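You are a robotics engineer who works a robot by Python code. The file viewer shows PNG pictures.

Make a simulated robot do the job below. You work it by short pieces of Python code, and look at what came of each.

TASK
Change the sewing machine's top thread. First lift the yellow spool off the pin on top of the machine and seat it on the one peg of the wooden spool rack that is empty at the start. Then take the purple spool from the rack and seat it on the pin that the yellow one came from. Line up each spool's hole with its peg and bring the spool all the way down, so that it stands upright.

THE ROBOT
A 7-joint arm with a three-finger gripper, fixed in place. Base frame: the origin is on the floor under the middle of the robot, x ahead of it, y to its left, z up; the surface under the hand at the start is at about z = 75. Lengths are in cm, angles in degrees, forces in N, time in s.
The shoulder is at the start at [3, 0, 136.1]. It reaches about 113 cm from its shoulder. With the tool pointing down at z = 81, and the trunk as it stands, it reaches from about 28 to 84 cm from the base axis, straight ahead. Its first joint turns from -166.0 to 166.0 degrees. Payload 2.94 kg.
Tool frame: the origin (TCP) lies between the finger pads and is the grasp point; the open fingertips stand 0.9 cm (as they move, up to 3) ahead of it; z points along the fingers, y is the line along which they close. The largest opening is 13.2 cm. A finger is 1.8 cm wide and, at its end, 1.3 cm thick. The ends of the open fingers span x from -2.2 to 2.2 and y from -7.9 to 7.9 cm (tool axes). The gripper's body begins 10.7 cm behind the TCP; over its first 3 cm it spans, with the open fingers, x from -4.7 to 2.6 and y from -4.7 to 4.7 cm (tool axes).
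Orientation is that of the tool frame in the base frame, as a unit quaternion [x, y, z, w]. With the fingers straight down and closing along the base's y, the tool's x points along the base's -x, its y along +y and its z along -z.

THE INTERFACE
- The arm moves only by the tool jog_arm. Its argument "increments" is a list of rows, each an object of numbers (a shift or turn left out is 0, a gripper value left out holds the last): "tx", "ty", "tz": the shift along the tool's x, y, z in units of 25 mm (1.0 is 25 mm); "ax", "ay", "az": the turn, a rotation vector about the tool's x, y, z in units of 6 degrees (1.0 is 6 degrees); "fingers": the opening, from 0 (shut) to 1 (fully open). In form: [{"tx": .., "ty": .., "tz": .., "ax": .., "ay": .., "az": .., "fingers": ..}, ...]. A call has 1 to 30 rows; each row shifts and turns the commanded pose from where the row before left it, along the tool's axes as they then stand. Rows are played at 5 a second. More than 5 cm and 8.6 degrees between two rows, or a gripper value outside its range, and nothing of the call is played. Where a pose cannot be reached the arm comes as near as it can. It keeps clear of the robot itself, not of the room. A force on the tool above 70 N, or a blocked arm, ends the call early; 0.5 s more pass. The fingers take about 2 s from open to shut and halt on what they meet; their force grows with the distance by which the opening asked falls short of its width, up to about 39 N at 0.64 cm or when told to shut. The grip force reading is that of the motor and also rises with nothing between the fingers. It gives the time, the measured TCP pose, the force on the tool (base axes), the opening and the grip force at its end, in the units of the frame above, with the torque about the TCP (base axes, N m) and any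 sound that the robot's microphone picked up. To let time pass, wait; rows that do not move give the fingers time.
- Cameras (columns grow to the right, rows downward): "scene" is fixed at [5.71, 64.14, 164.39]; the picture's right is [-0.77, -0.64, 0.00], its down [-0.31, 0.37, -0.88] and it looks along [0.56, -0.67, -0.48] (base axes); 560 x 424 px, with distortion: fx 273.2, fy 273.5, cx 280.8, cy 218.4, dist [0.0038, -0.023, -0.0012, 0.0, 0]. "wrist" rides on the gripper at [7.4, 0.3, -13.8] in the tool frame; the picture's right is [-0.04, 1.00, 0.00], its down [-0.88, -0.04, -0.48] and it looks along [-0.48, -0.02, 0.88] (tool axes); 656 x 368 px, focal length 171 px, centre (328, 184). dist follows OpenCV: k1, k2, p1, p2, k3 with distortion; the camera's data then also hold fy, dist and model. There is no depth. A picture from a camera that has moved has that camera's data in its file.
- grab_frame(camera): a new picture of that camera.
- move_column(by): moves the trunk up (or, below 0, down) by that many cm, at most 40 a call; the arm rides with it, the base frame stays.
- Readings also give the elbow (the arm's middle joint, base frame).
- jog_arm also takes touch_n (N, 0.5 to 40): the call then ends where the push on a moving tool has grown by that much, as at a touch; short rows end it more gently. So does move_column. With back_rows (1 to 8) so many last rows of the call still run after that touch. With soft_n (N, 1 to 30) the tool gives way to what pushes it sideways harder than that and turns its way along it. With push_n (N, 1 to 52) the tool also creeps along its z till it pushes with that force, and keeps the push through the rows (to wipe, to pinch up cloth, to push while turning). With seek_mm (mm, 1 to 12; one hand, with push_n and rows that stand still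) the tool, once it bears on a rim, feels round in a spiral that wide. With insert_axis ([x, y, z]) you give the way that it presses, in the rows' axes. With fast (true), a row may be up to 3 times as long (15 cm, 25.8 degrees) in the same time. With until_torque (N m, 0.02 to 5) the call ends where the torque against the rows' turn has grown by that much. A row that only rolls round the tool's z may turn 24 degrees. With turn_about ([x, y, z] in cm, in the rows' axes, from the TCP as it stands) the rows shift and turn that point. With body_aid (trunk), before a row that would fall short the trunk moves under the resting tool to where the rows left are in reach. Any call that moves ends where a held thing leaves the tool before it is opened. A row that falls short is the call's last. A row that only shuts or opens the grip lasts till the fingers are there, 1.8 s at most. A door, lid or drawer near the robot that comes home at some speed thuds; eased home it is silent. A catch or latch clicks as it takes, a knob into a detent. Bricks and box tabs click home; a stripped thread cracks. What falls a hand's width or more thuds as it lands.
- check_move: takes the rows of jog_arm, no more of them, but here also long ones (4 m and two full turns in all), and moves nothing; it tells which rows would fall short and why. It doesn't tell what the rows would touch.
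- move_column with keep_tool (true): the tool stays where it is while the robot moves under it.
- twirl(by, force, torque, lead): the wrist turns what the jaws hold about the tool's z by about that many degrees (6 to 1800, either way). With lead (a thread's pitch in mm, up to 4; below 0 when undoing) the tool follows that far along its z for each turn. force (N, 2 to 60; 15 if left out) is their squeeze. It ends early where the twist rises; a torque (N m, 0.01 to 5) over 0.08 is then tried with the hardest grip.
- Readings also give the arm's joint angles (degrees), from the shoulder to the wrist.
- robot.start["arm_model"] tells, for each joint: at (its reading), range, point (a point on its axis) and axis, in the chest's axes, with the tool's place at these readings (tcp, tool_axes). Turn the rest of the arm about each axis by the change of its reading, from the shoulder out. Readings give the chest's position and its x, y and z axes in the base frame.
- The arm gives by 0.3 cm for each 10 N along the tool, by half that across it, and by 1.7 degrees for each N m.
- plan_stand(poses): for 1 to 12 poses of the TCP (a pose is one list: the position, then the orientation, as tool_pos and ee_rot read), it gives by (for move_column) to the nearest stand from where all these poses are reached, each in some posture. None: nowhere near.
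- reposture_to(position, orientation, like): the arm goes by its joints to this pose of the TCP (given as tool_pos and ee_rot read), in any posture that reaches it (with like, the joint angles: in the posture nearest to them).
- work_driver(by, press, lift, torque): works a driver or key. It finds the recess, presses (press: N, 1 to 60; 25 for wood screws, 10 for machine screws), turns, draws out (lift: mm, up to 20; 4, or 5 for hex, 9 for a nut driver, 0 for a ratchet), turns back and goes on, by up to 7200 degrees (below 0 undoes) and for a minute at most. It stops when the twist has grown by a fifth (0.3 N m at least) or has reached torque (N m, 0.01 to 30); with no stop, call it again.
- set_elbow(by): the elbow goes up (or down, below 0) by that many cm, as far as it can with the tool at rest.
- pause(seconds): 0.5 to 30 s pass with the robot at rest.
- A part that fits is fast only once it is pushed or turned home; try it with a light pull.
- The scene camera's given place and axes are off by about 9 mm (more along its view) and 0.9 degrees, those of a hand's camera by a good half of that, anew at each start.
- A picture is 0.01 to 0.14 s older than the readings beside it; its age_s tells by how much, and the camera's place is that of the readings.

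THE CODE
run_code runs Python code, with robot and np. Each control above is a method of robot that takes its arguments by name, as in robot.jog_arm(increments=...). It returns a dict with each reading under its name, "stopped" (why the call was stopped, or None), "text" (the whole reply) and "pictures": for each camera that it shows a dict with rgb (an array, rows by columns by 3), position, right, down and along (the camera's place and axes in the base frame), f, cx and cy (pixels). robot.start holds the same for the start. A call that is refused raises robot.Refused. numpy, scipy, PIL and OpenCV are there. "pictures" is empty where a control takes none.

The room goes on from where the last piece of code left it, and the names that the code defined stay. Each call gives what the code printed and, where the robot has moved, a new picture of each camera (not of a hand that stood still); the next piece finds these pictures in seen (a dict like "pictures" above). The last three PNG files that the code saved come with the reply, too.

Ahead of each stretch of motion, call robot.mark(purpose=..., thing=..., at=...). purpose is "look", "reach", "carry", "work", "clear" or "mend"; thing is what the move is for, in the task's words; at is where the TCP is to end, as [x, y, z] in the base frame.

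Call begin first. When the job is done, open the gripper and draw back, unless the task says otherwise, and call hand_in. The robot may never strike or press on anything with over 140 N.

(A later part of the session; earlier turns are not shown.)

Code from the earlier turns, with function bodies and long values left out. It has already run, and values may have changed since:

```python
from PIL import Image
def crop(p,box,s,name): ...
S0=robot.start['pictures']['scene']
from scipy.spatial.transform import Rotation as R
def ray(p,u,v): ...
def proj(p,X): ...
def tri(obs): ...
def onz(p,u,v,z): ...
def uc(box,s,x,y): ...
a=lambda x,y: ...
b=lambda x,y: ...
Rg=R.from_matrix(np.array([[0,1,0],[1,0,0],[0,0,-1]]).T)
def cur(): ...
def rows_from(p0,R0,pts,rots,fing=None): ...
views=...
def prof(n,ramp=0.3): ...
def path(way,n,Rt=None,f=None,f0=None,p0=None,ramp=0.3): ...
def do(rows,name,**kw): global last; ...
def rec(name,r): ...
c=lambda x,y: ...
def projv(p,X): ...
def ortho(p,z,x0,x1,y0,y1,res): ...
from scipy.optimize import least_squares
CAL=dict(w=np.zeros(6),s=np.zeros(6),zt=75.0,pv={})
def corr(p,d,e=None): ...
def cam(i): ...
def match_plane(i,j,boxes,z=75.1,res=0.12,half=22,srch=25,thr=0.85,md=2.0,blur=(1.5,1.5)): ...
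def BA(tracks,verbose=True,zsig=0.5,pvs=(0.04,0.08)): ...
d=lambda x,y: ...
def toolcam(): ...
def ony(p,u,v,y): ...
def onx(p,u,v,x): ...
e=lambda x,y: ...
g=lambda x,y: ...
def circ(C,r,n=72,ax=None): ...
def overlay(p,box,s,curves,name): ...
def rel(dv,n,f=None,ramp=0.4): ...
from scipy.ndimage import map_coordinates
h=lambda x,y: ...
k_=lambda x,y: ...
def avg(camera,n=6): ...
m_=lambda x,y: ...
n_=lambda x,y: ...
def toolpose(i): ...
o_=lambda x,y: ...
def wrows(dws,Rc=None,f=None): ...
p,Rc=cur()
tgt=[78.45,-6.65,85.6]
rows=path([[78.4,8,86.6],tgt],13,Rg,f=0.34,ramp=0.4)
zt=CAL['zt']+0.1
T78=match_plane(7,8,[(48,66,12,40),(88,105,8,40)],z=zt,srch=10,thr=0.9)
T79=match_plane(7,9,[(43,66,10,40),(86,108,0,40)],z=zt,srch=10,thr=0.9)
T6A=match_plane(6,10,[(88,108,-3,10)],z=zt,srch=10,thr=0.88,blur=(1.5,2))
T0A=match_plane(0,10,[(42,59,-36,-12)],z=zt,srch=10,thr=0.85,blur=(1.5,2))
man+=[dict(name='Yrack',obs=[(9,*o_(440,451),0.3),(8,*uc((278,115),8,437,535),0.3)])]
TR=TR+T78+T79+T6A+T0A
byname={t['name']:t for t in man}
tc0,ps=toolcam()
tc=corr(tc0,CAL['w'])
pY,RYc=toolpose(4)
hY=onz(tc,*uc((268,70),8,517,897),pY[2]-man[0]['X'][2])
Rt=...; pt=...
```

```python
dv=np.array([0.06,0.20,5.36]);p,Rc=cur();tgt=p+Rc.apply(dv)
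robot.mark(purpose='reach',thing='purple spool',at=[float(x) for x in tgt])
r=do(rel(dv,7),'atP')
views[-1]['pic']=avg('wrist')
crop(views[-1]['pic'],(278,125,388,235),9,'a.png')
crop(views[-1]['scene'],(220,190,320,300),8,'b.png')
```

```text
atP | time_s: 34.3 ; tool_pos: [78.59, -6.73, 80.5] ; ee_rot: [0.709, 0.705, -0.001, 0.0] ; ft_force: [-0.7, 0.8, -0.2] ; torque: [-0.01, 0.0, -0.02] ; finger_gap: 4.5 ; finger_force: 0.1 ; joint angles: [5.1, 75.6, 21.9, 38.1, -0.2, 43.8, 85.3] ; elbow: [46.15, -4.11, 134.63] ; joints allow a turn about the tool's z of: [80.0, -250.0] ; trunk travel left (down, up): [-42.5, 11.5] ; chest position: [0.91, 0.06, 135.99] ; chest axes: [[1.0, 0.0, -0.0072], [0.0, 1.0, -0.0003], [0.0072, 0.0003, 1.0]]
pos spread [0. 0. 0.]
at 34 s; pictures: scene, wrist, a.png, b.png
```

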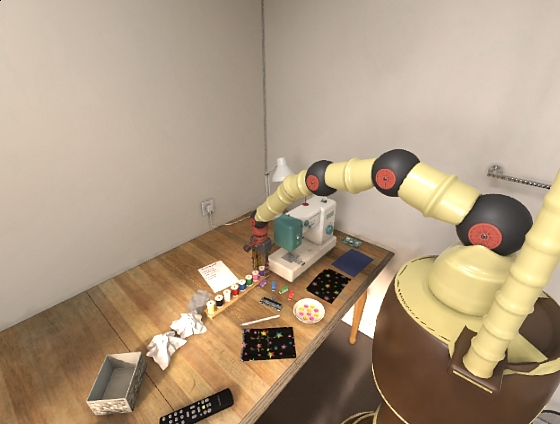

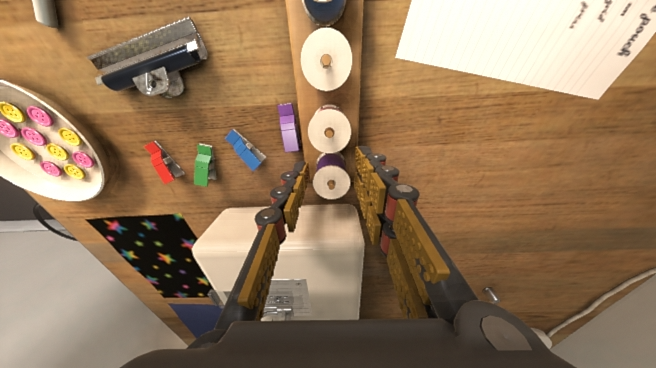

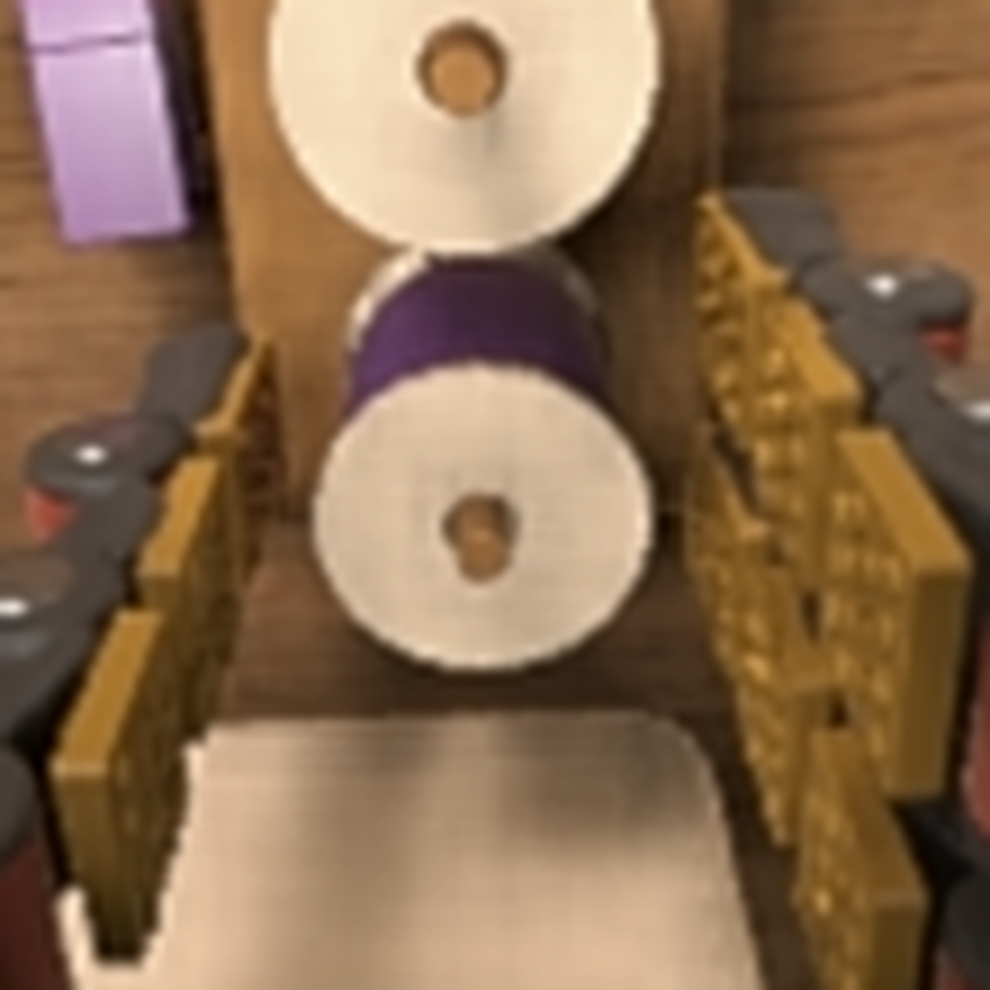

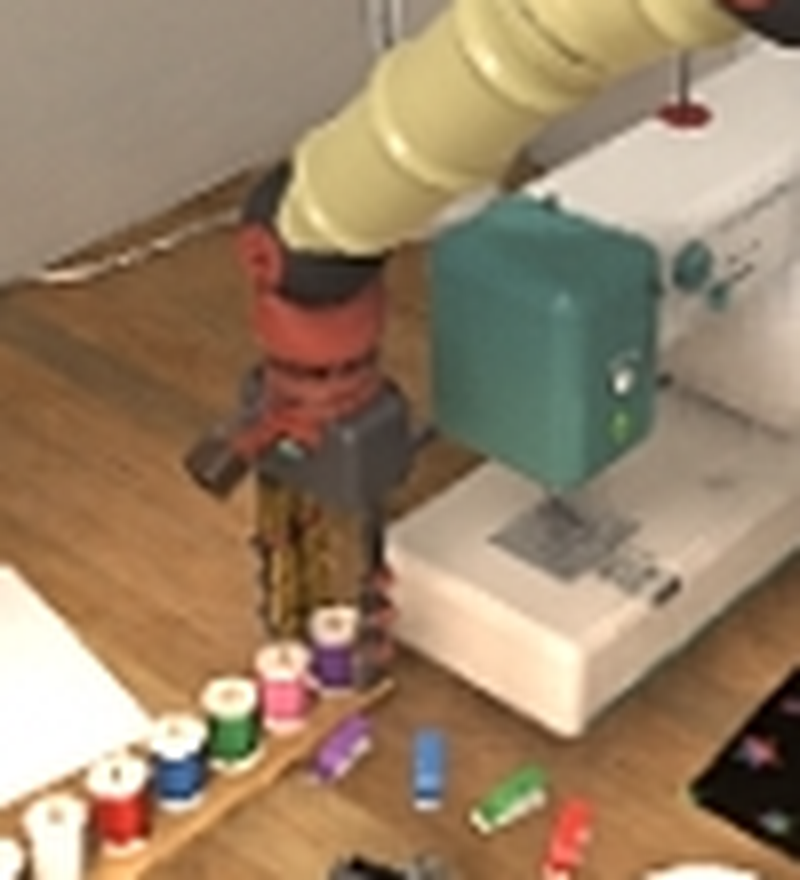

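```python
p,Rc=cur()
robot.mark(purpose='reach',thing='purple spool',at=[float(p[0]-0.1),float(p[1]),float(p[2]+0.2)])
r=do([dict(ty=-0.05/2.5,tz=-0.25/2.5,fingers=0.19),dict(fingers=0.19),dict(fingers=0.19),dict(fingers=0.19)],'gripP')
views[-1]['pic']=avg('wrist')
crop(views[-1]['pic'],(278,125,388,235),9,'a.png')
```

```text
gripP | time_s: 35.6 ; tool_pos: [78.59, -6.61, 80.8] ; ee_rot: [0.709, 0.705, -0.002, 0.0] ; ft_force: [-0.1, -0.6, -0.5] ; mean force: [-0.14, -0.05, 0.47] ; torque: [0.02, 0.02, 0.0] ; finger_gap: 2.92 ; finger_force: 21.7 ; joint angles: [5.0, 75.3, 21.9, 38.3, -0.3, 44.1, 85.4] ; elbow: [46.02, -3.83, 134.73] ; joints allow a turn about the tool's z of: [80.0, -250.0] ; trunk travel left (down, up): [-42.5, 11.5] ; chest position: [0.89, 0.06, 135.99] ; chest axes: [[1.0, 0.0, -0.0071], [0.0, 1.0, -0.0003], [0.0071, 0.0003, 1.0]]
pos spread [0. 0. 0.]
at 36 s; pictures: scene, wrist, a.png
```

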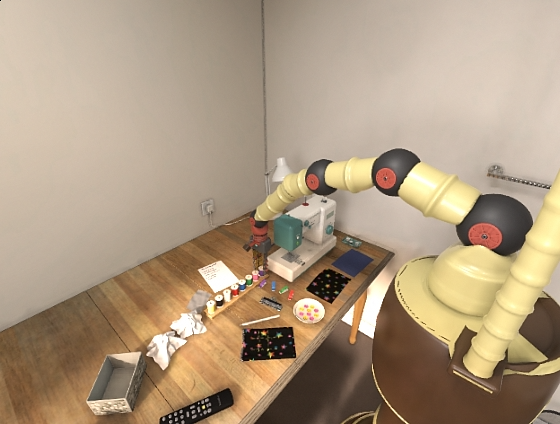

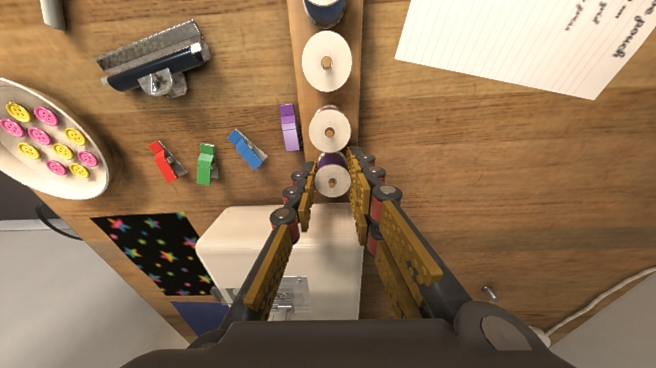

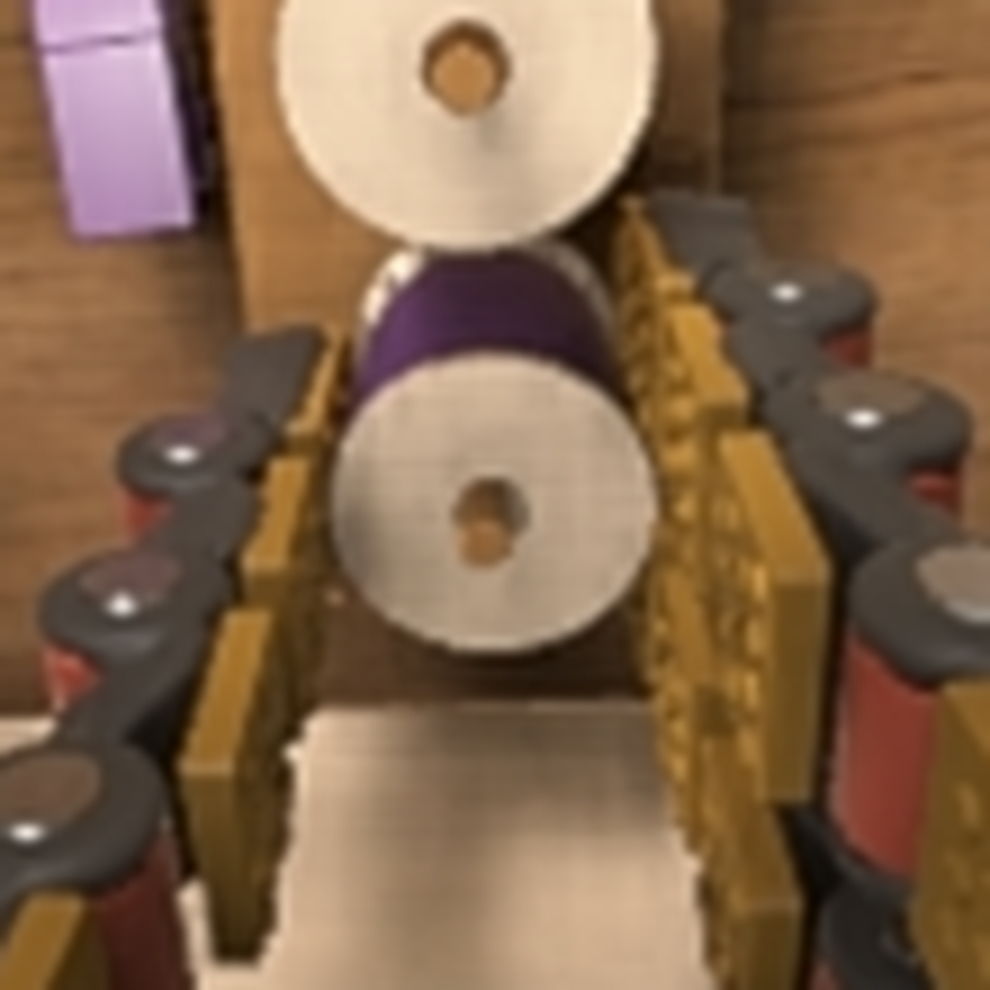

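```python
robot.mark(purpose='carry',thing='purple spool',at=[76.5,-31,114.5])
r=do(wrows([[0,0,z] for z in [0.3,0.5]+[0.6]*9],Rg),'liftP',touch_n=8)
if r['stopped'] is None:
    p,Rc=cur()
    way=[[78.4,-6.6,100],[78.1,-8.5,110],[77.6,-15,114.6],[76.5,-31,114.5]]
    rows=path(way,19,Rg,ramp=0.25)
    ck=robot.check_move(increments=rows)['text'];print(ck)
    for r_ in rows:
        p=p+Rc.apply(np.array([r_['tx'],r_['ty'],r_['tz']])*2.5);Rc=Rc*R.from_rotvec(np.radians(np.array([r_['ax'],r_['ay'],r_['az']])*6));print(p,end=' ')
    if 'every row is in reach' in ck and abs(r['finger_gap']-2.92)<0.1:
        r=do(rows,'nearPin')
        views[-1]['pic']=avg('wrist')
crop(views[-1]['pic'],(278,80,388,210),8,'a.png')
crop(views[-1]['scene'],(270,160,340,230),12,'b.png')
```

```text
liftP | time_s: 38.7 ; tool_pos: [78.54, -6.72, 86.89] ; ee_rot: [0.709, 0.705, -0.002, 0.0] ; ft_force: [0.3, 0.2, -0.2] ; torque: [-0.01, -0.01, -0.01] ; finger_gap: 2.92 ; finger_force: 20.8 ; joint angles: [5.0, 67.0, 23.7, 44.0, -0.3, 45.0, 85.4] ; elbow: [45.54, -4.19, 140.24] ; joints allow a turn about the tool's z of: [80.0, -250.0] ; trunk travel left (down, up): [-42.5, 11.5] ; chest position: [0.88, 0.05, 135.99] ; chest axes: [[1.0, 0.0, -0.007], [0.0, 1.0, -0.0003], [0.007, 0.0003, 1.0]]
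every row is in reach
[78.54 -6.71 87.39] [78.54 -6.67 88.85] [78.52 -6.64 91.1 ] [78.49 -6.61 93.88] [78.45 -6.6  96.9 ] [78.4  -6.6  99.91] [ 78.34  -6.8  103.07] [ 78.25  -7.35 106.27] [ 78.15  -8.15 109.1 ] [ 78.01  -9.45 111.44] [ 77.81 -12.06 113.61] [ 77.6  -14.98 114.6 ] [ 77.4  -17.73 114.6 ] [ 77.2  -20.6  114.59] [ 76.99 -23.59 114.58] [ 76.8  -26.46 114.56] [ 76.64 -28.85 114.53] [ 76.54 -30.44 114.51] [ 76.5 -31.  114.5] nearPin | time_s: 43.4 ; tool_pos: [76.45, -31.04, 114.51] ; ee_rot: [0.709, 0.705, -0.001, 0.0] ; ft_force: [-0.7, 0.0, -0.2] ; torque: [-0.03, 0.0, 0.0] ; finger_gap: 2.92 ; finger_force: 21.2 ; joint angles: [23.0, 50.6, 16.3, 47.6, 0.0, 65.1, 67.2] ; elbow: [39.23, -15.53, 155.32] ; joints allow a turn about the tool's z of: [100.0, -240.0] ; trunk travel left (down, up): [-42.5, 11.5] ; chest position: [0.84, -0.25, 135.93] ; chest axes: [[1.0, 0.0, -0.0066], [0.0001, 1.0, 0.0017], [0.0066, -0.0017, 1.0]]
pos spread [0. 0. 0.]
at 43 s; pictures: scene, wrist, a.png, b.png
```

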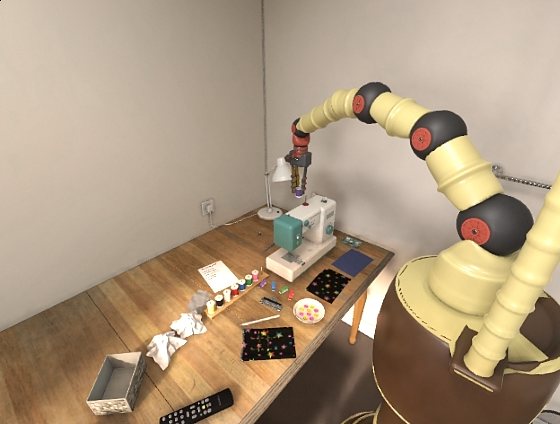

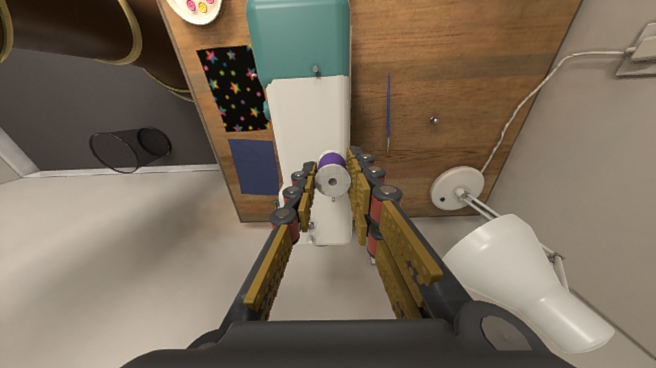

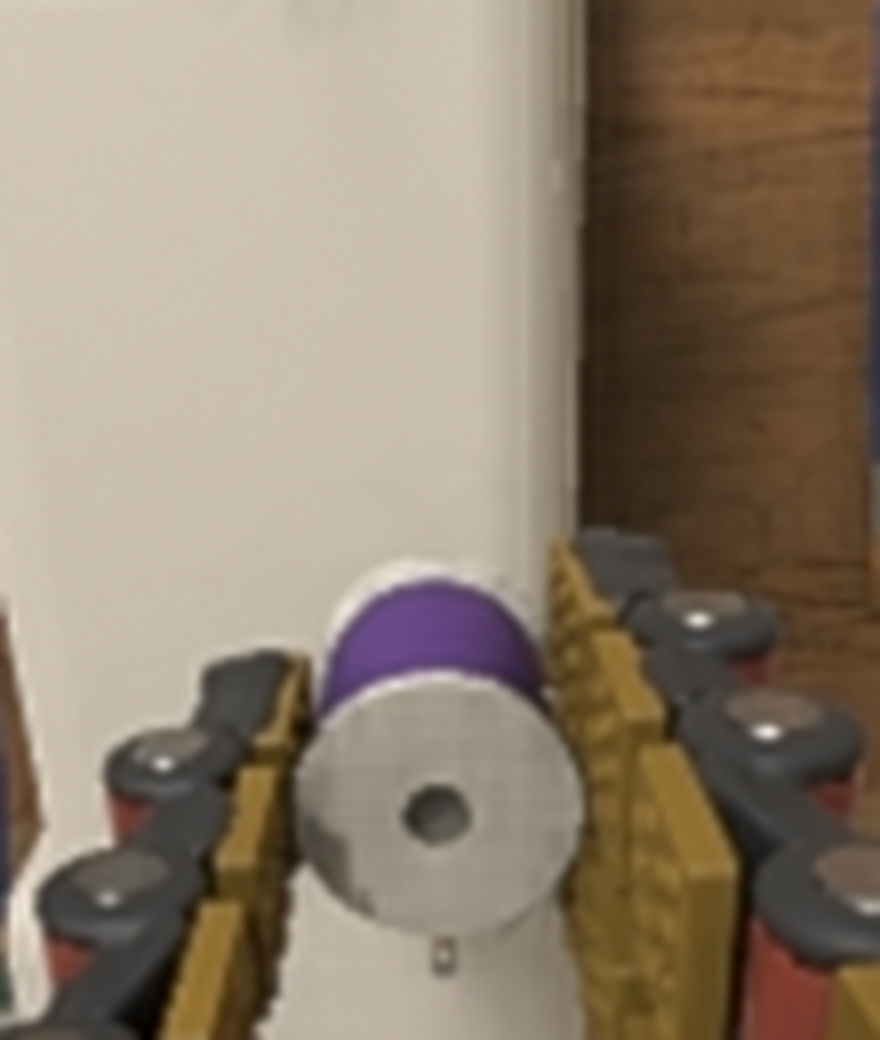

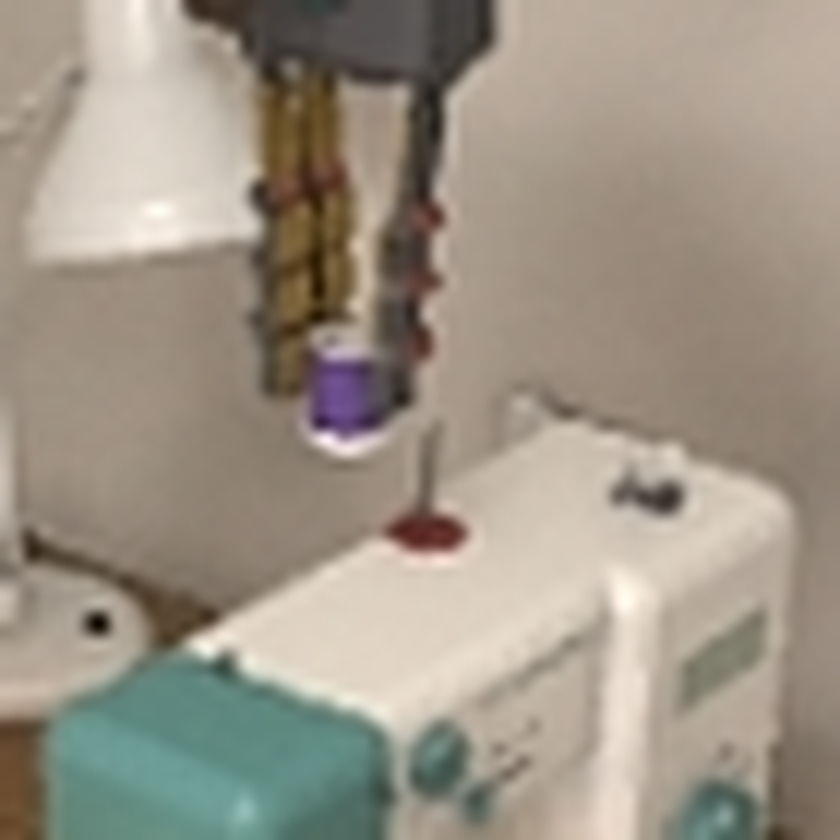

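```python
print([(i,v['name']) for i,v in enumerate(views)][-4:])
zt=CAL['zt']+0.1
T5E=match_plane(5,14,[(42,55,-58,-18),(90,108,-45,-16)],z=zt,srch=10,thr=0.88)
T1E=match_plane(1,14,[(42,55,-58,-18),(90,108,-45,-16)],z=zt,srch=10,thr=0.88)
q_=lambda x,y:uc((278,80),8,x,y)
man+=[dict(name='pintip',obs=[(14,*q_(444,958),0.4),(4,*h(497,558),0.4),(3,*h(494,553),0.4),(2,*d(490,433),0.5)])]
TR=TR+T5E+T1E
BA(TR+man,verbose=False)
byname={t['name']:t for t in man}
for n in('Ytop','pintip'): print(n,byname[n]['X'],byname[n]['sd'])
tc0,ps=toolcam();tc=corr(tc0,CAL['w'])
pY,RYc=toolpose(4);pt,Rt=toolpose(14)
hP=onz(tc,*q_(437,815),-0.5);print('hP',hP,'hY',onz(tc,*uc((268,70),8,517,897),-0.54))
print(pY,pt,np.degrees((Rt*Rg.inv()).as_rotvec()))
q=dict(tc);q['rgb']=views[14]['pic']['rgb']
overlay(q,(305,140,360,210),13,[(circ(hP,1.58),(255,0,0)),(circ(hP,0.35),(255,0,0)),(circ(hP+[0,0,3.95],1.58),(0,0,255))],'c.png')
pin=np.r_[(byname['Ytop']['X'][:2]+byname['pintip']['X'][:2])/2,byname['pintip']['X'][2]]
dw=pin+[0,0,1.1]-(pt+Rt.apply(hP+[0,0,3.95]));print(dw)
p,Rc=cur()
if np.linalg.norm(dw-[0,-6,-0.8])<1:
    robot.mark(purpose='carry',thing='purple spool',at=[float(x) for x in p+dw])
    s=np.diff(np.r_[0,prof(6,0.45)])
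    r=do(wrows([dw*k for k in s],Rt),'overPin')
    views[-1]['pic']=avg('wrist')
    crop(views[-1]['pic'],(278,110,388,220),9,'a.png')
    crop(views[-1]['scene'],(280,160,340,220),12,'b.png')
```

```text
[(11, 'atP'), (12, 'gripP'), (13, 'liftP'), (14, 'nearPin')]
Ytop [ 76.76 -36.92 108.25] [0.07 0.08 0.27]
pintip [ 76.75 -37.01 108.9 ] [0.08 0.21 0.43]
hP [ 0.07  0.24 -0.5 ] hY [ 0.07  0.24 -0.54]
[ 76.46 -37.01 107.69] [ 76.55 -31.02 114.61] [-0.01  0.07 -0.21]
[-0.04 -6.01 -1.16]
overPin | time_s: 45.0 ; tool_pos: [76.4, -37.03, 113.33] ; ee_rot: [0.708, 0.706, 0.0, 0.0] ; ft_force: [-0.4, -0.4, 0.2] ; torque: [-0.01, -0.02, 0.01] ; finger_gap: 2.92 ; finger_force: 21.9 ; joint angles: [26.9, 57.5, 12.7, 40.9, 0.0, 68.6, 63.3] ; elbow: [39.67, -18.99, 152.11] ; joints allow a turn about the tool's z of: [110.0, -230.0] ; trunk travel left (down, up): [-42.5, 11.5] ; chest position: [0.92, -0.2, 136.0] ; chest axes: [[1.0, 0.0, -0.0066], [0.0, 1.0, 0.0022], [0.0066, -0.0022, 1.0]]
pos spread [0. 0. 0.]
at 45 s; pictures: scene, wrist, c.png, a.png, b.png
```

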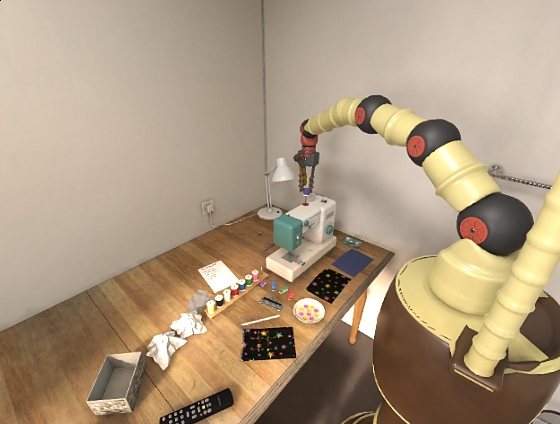

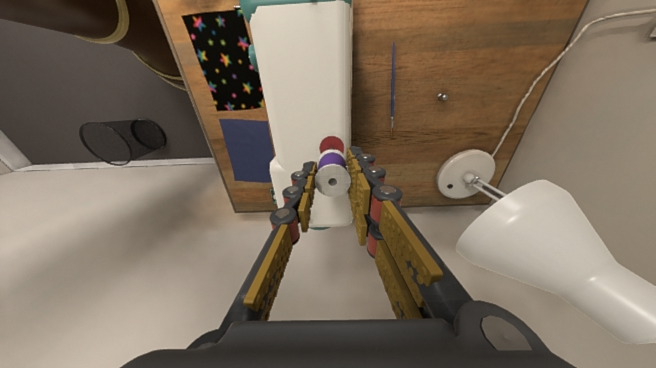

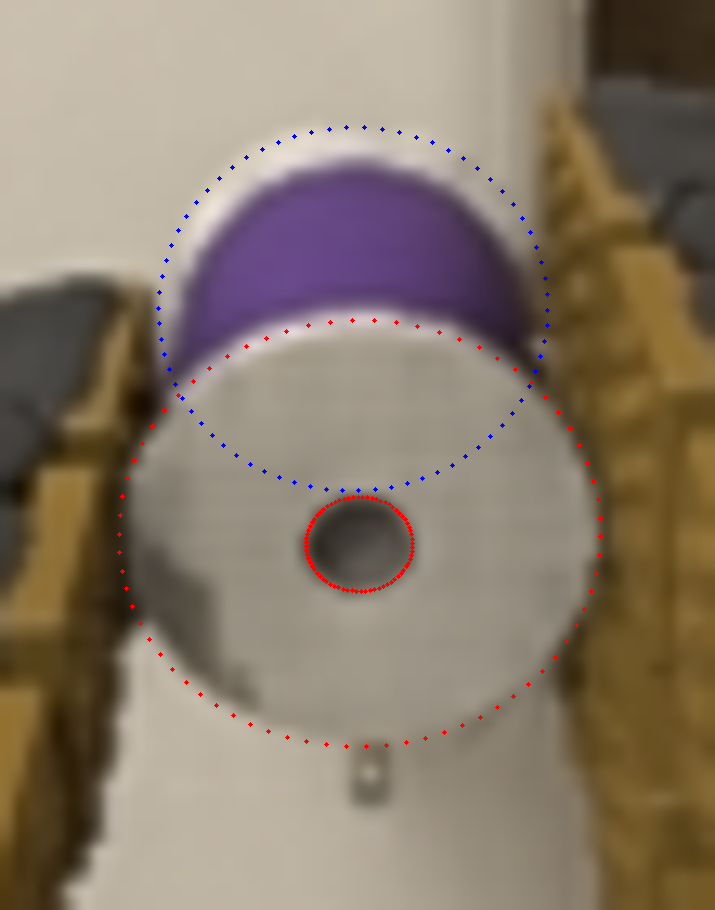

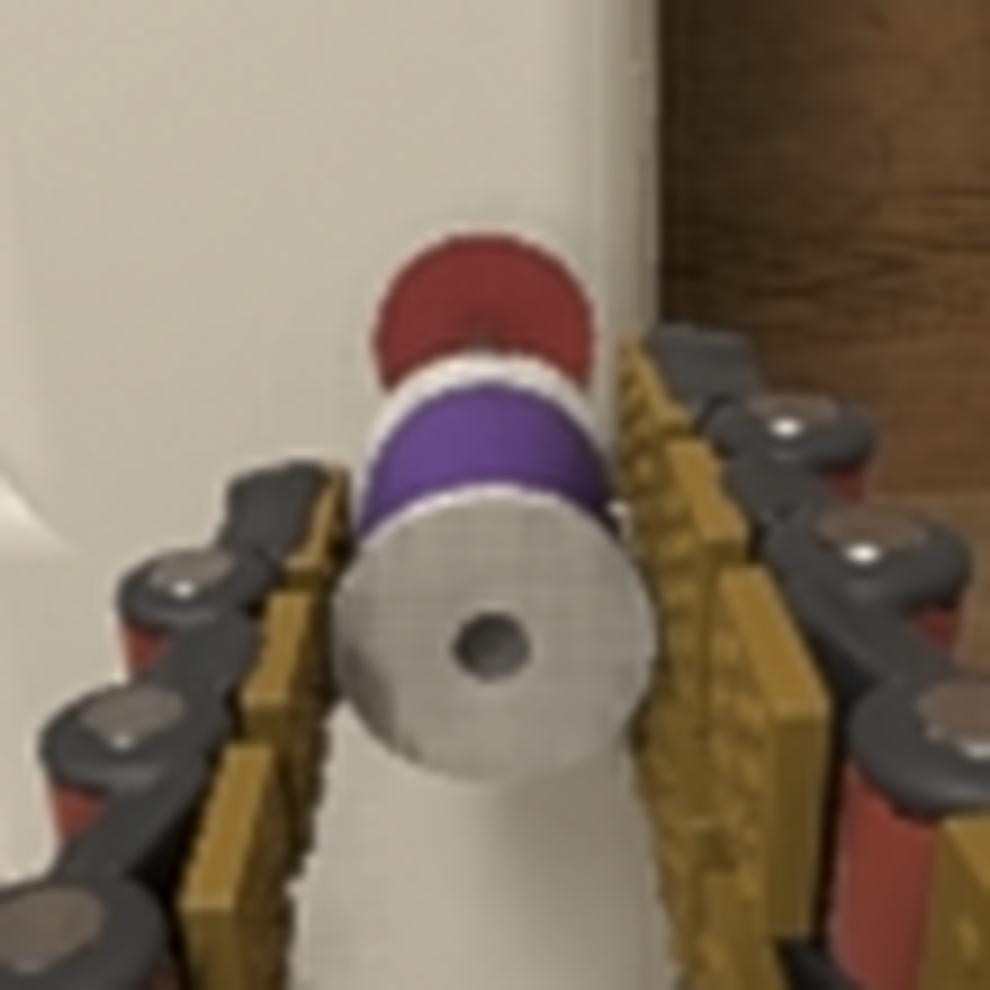

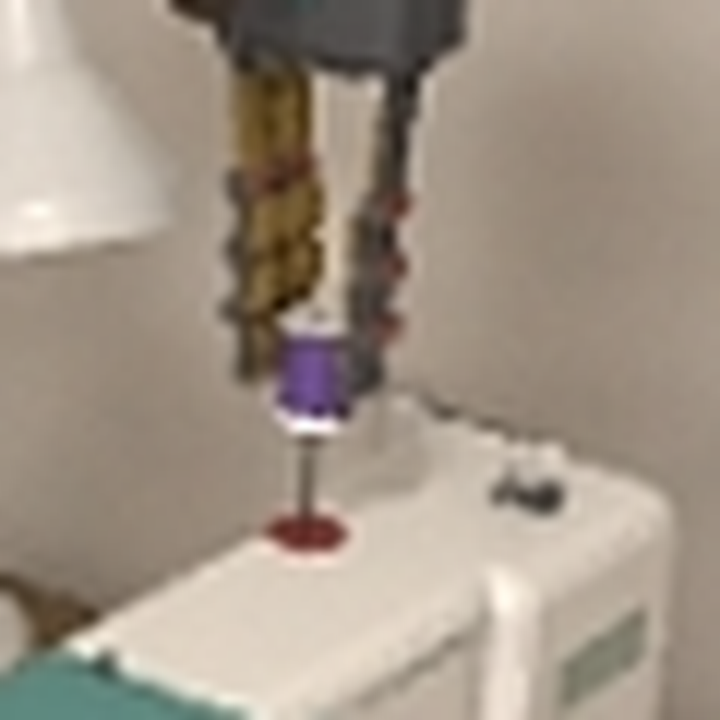

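```python
T2F=match_plane(2,15,[(42,55,-58,-18),(90,108,-45,-20)],z=zt,srch=10,thr=0.88)
T5F=match_plane(5,15,[(42,55,-58,-18),(90,108,-45,-20)],z=zt,srch=10,thr=0.88)
TR=TR+T2F+T5F
BA(TR+man,verbose=False)
tc0,ps=toolcam();tc=corr(tc0,CAL['w'])
def felt(i,z=104.3,C=np.array([76.75,-36.92]),angs=np.radians(np.arange(5,176,5))):
    cm=cam(i);im=cm['rgb'].astype(float);G=im[...,1]
    pts=[]
    for t in angs:
        rr=np.linspace(1.35,2.2,60);P=np.stack([C[0]+rr*np.cos(t),C[1]+rr*np.sin(t),0*rr+z],-1)
        uv=projv(cm,P);v=map_coordinates(G,[uv[:,1],uv[:,0]],order=3)
        mid=(v[:8].mean()+v[-8:].mean())/2;k=np.argmax(v>mid)
        r_=np.interp(mid,v[k-1:k+1],rr[k-1:k+1]);pts.append(C+r_*np.array([np.cos(t),np.sin(t)]))
    pts=np.array(pts);s=least_squares(lambda x:np.linalg.norm(pts-x[:2],axis=1)-x[2],[*C,1.75],loss='soft_l1',f_scale=0.03)
    return s.x
print('felt',felt(5),felt(15),'Ytop',byname['Ytop']['X'],'tip',byname['pintip']['X'])
pt,Rt=toolpose(15);hP=onz(tc,*uc((278,110),9,492,647),-0.5)
print('tool',pt,np.degrees((Rt*Rg.inv()).as_rotvec()),'hole bottom',pt+Rt.apply(hP+[0,0,3.95]))
```

```text
felt [ 76.66 -36.94   1.63] [ 76.69 -36.99   1.64] Ytop [ 76.75 -36.92 108.25] tip [ 76.74 -37.02 108.88]
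tool [ 76.43 -37.09 113.45] [ 0.14  0.02 -0.24] hole bottom [ 76.68 -37.02 110.  ]
at 45 s; pictures: none, as the robot has not moved
```

```python
dws=[[0.03,0.05,-0.3]]+[[0,0,-0.18]]*8+[[0,0,-0.47]]*7+[[0,0,-0.15]]*9
robot.mark(purpose='carry',thing='purple spool',at=[76.5,-37.05,107.7])
r=do(wrows(dws,Rt),'downP',touch_n=4)
crop(views[-1]['pic'],(278,125,388,235),9,'a.png')
crop(views[-1]['scene'],(280,160,340,220),12,'b.png')
```

```text
downP | time_s: 50.1 ; tool_pos: [76.57, -36.94, 108.02] ; ee_rot: [0.708, 0.706, 0.0, 0.0] ; ft_force: [1.0, -0.2, 0.3] ; torque: [0.04, 0.0, 0.02] ; finger_gap: 2.92 ; finger_force: 21.0 ; joint angles: [26.8, 61.0, 13.8, 39.9, 0.0, 64.9, 63.3] ; elbow: [40.61, -19.19, 148.75] ; joints allow a turn about the tool's z of: [110.0, -230.0] ; trunk travel left (down, up): [-42.5, 11.5] ; chest position: [0.91, -0.17, 136.0] ; chest axes: [[1.0, 0.0001, -0.0065], [-0.0001, 1.0, 0.002], [0.0065, -0.002, 1.0]] ; stopped in row 23: the force on the tool changed by as much as was asked; the commanded pose now lies on the row's line, as far along as the tool got
at 50 s; pictures: scene, wrist, a.png, b.png
```

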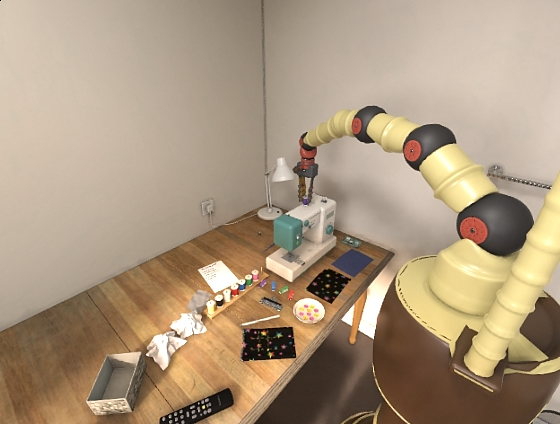

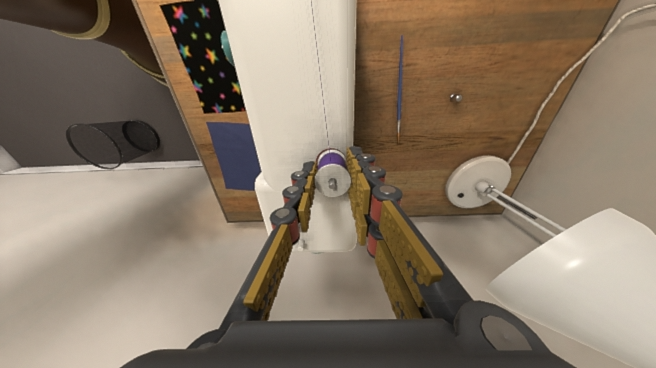

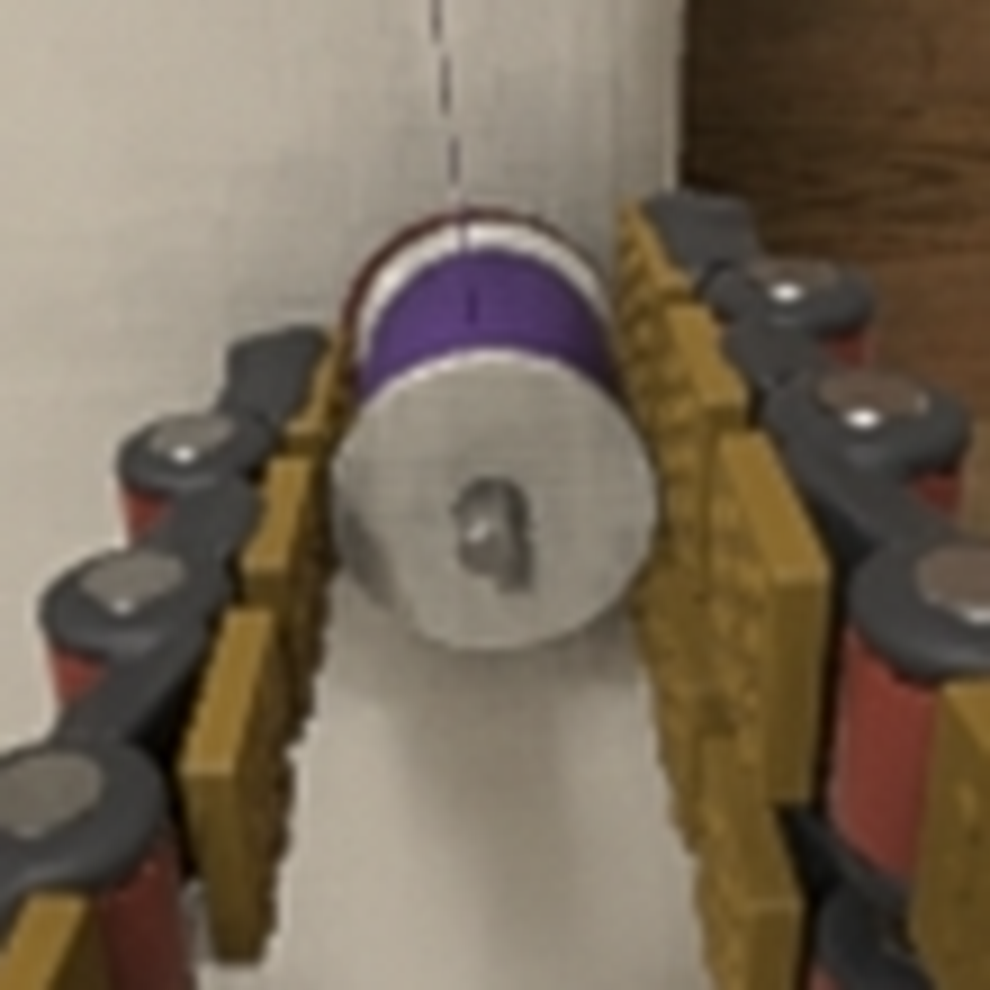

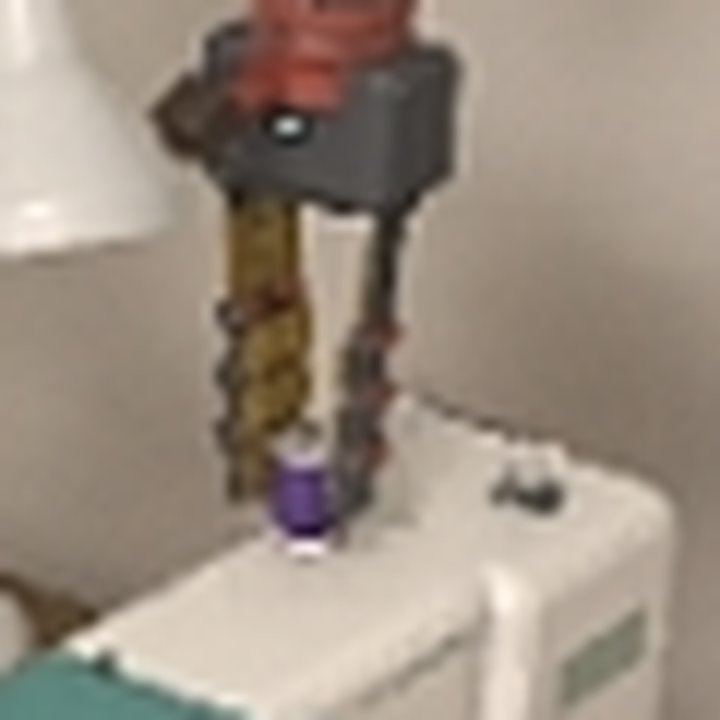

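```python
p,Rc=cur()
tgt=[71.5,-34.5,123]
robot.mark(purpose='clear',thing='purple spool',at=tgt)
up=path([[p[0],p[1],113.5],[75.5,-36.4,118.5],tgt],12,Rg,ramp=0.35)
for i,r_ in enumerate(up): r_['fingers']=0.38 if i<4 else 1.0
r=do([dict(fingers=0.38)]*3+up,'clear')
views[-1]['pic']=avg('wrist');Sf=avg('scene')
crop(views[-1]['pic'],(318,100,398,180),11,'a.png')
A=Image.fromarray(S0['rgb']).crop((190,180,345,325)).resize((930,870),Image.LANCZOS);B=Image.fromarray(Sf['rgb']).crop((190,180,345,325)).resize((930,870),Image.LANCZOS)
Image.fromarray(np.hstack([np.array(A),np.array(B)])).save('b.png')
```

```text
clear | time_s: 54.2 ; tool_pos: [71.27, -34.47, 122.77] ; ee_rot: [0.705, 0.71, 0.002, 0.003] ; ft_force: [0.5, 0.2, 0.9] ; torque: [-0.04, -0.03, 0.01] ; finger_gap: 13.19 ; finger_force: 0.0 ; joint angles: [27.0, 40.5, 16.7, 54.7, 0.2, 67.4, 62.6] ; elbow: [34.65, -16.15, 162.07] ; joints allow a turn about the tool's z of: [110.0, -230.0] ; trunk travel left (down, up): [-42.5, 11.5] ; chest position: [0.81, -0.23, 135.95] ; chest axes: [[1.0, 0.0, -0.0061], [0.0, 1.0, 0.0018], [0.0061, -0.0018, 1.0]]
pos spread [0. 0. 0.]
pos spread [0. 0. 0.]
at 54 s; pictures: scene, wrist, a.png, b.png
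```

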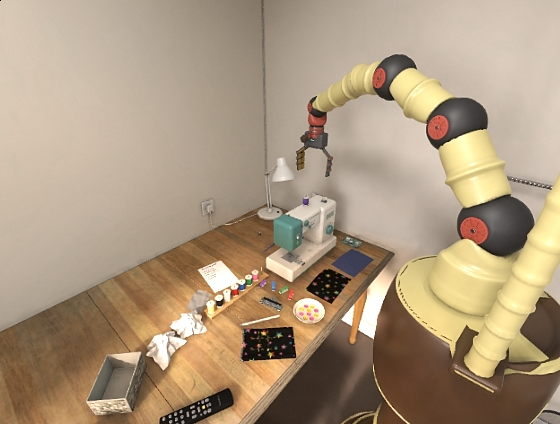

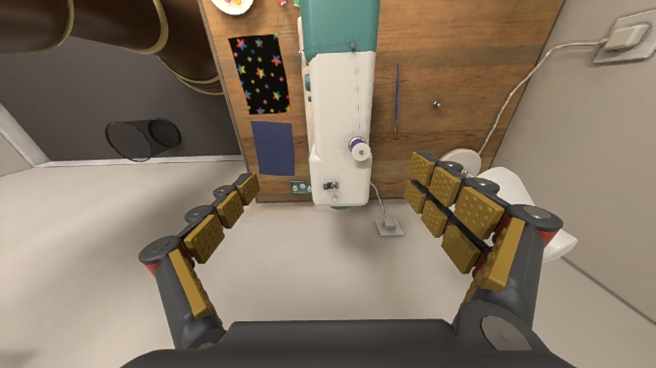

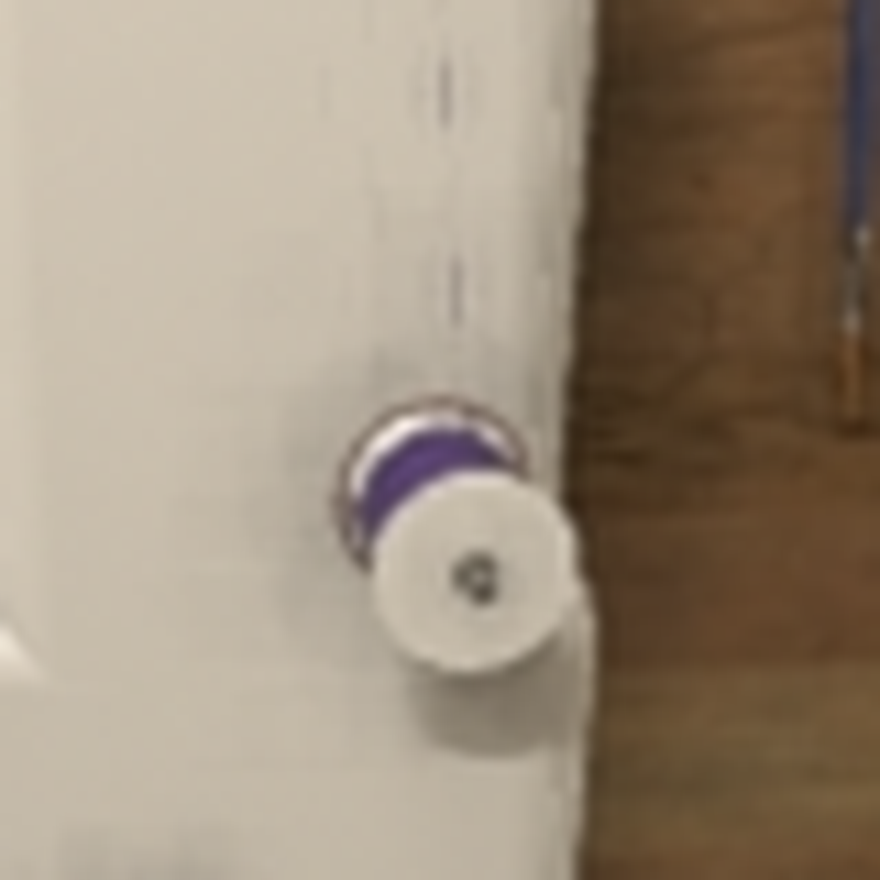

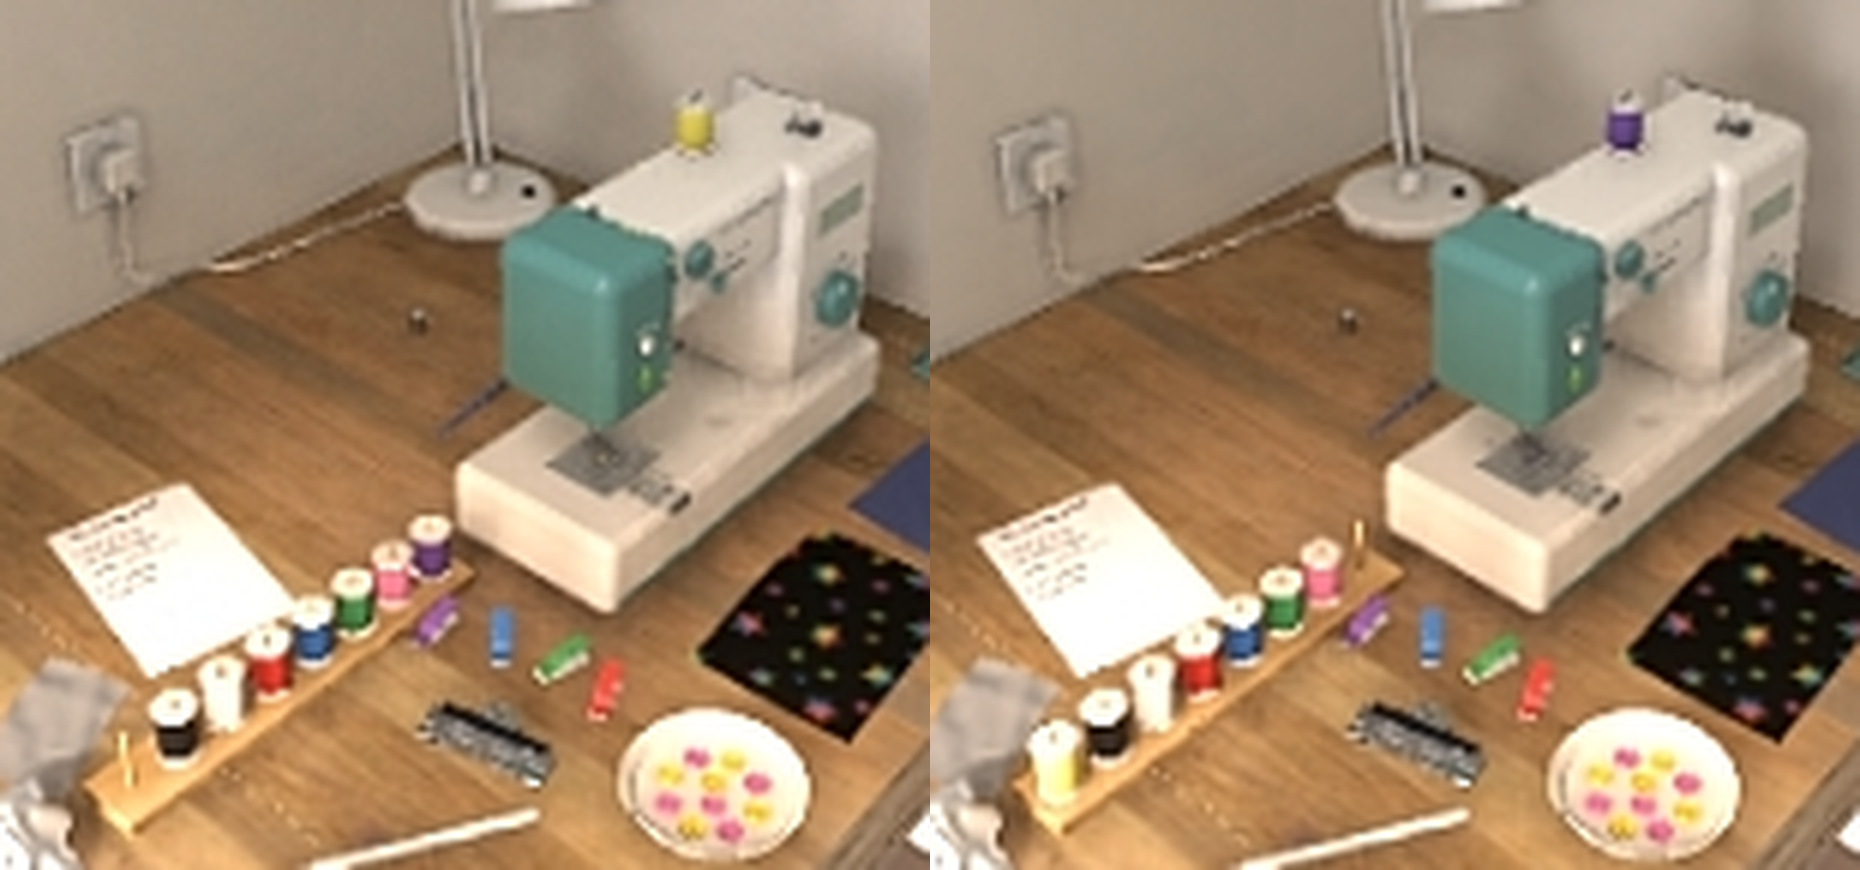

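Request:
hand_in()

```text
Handed in.
```

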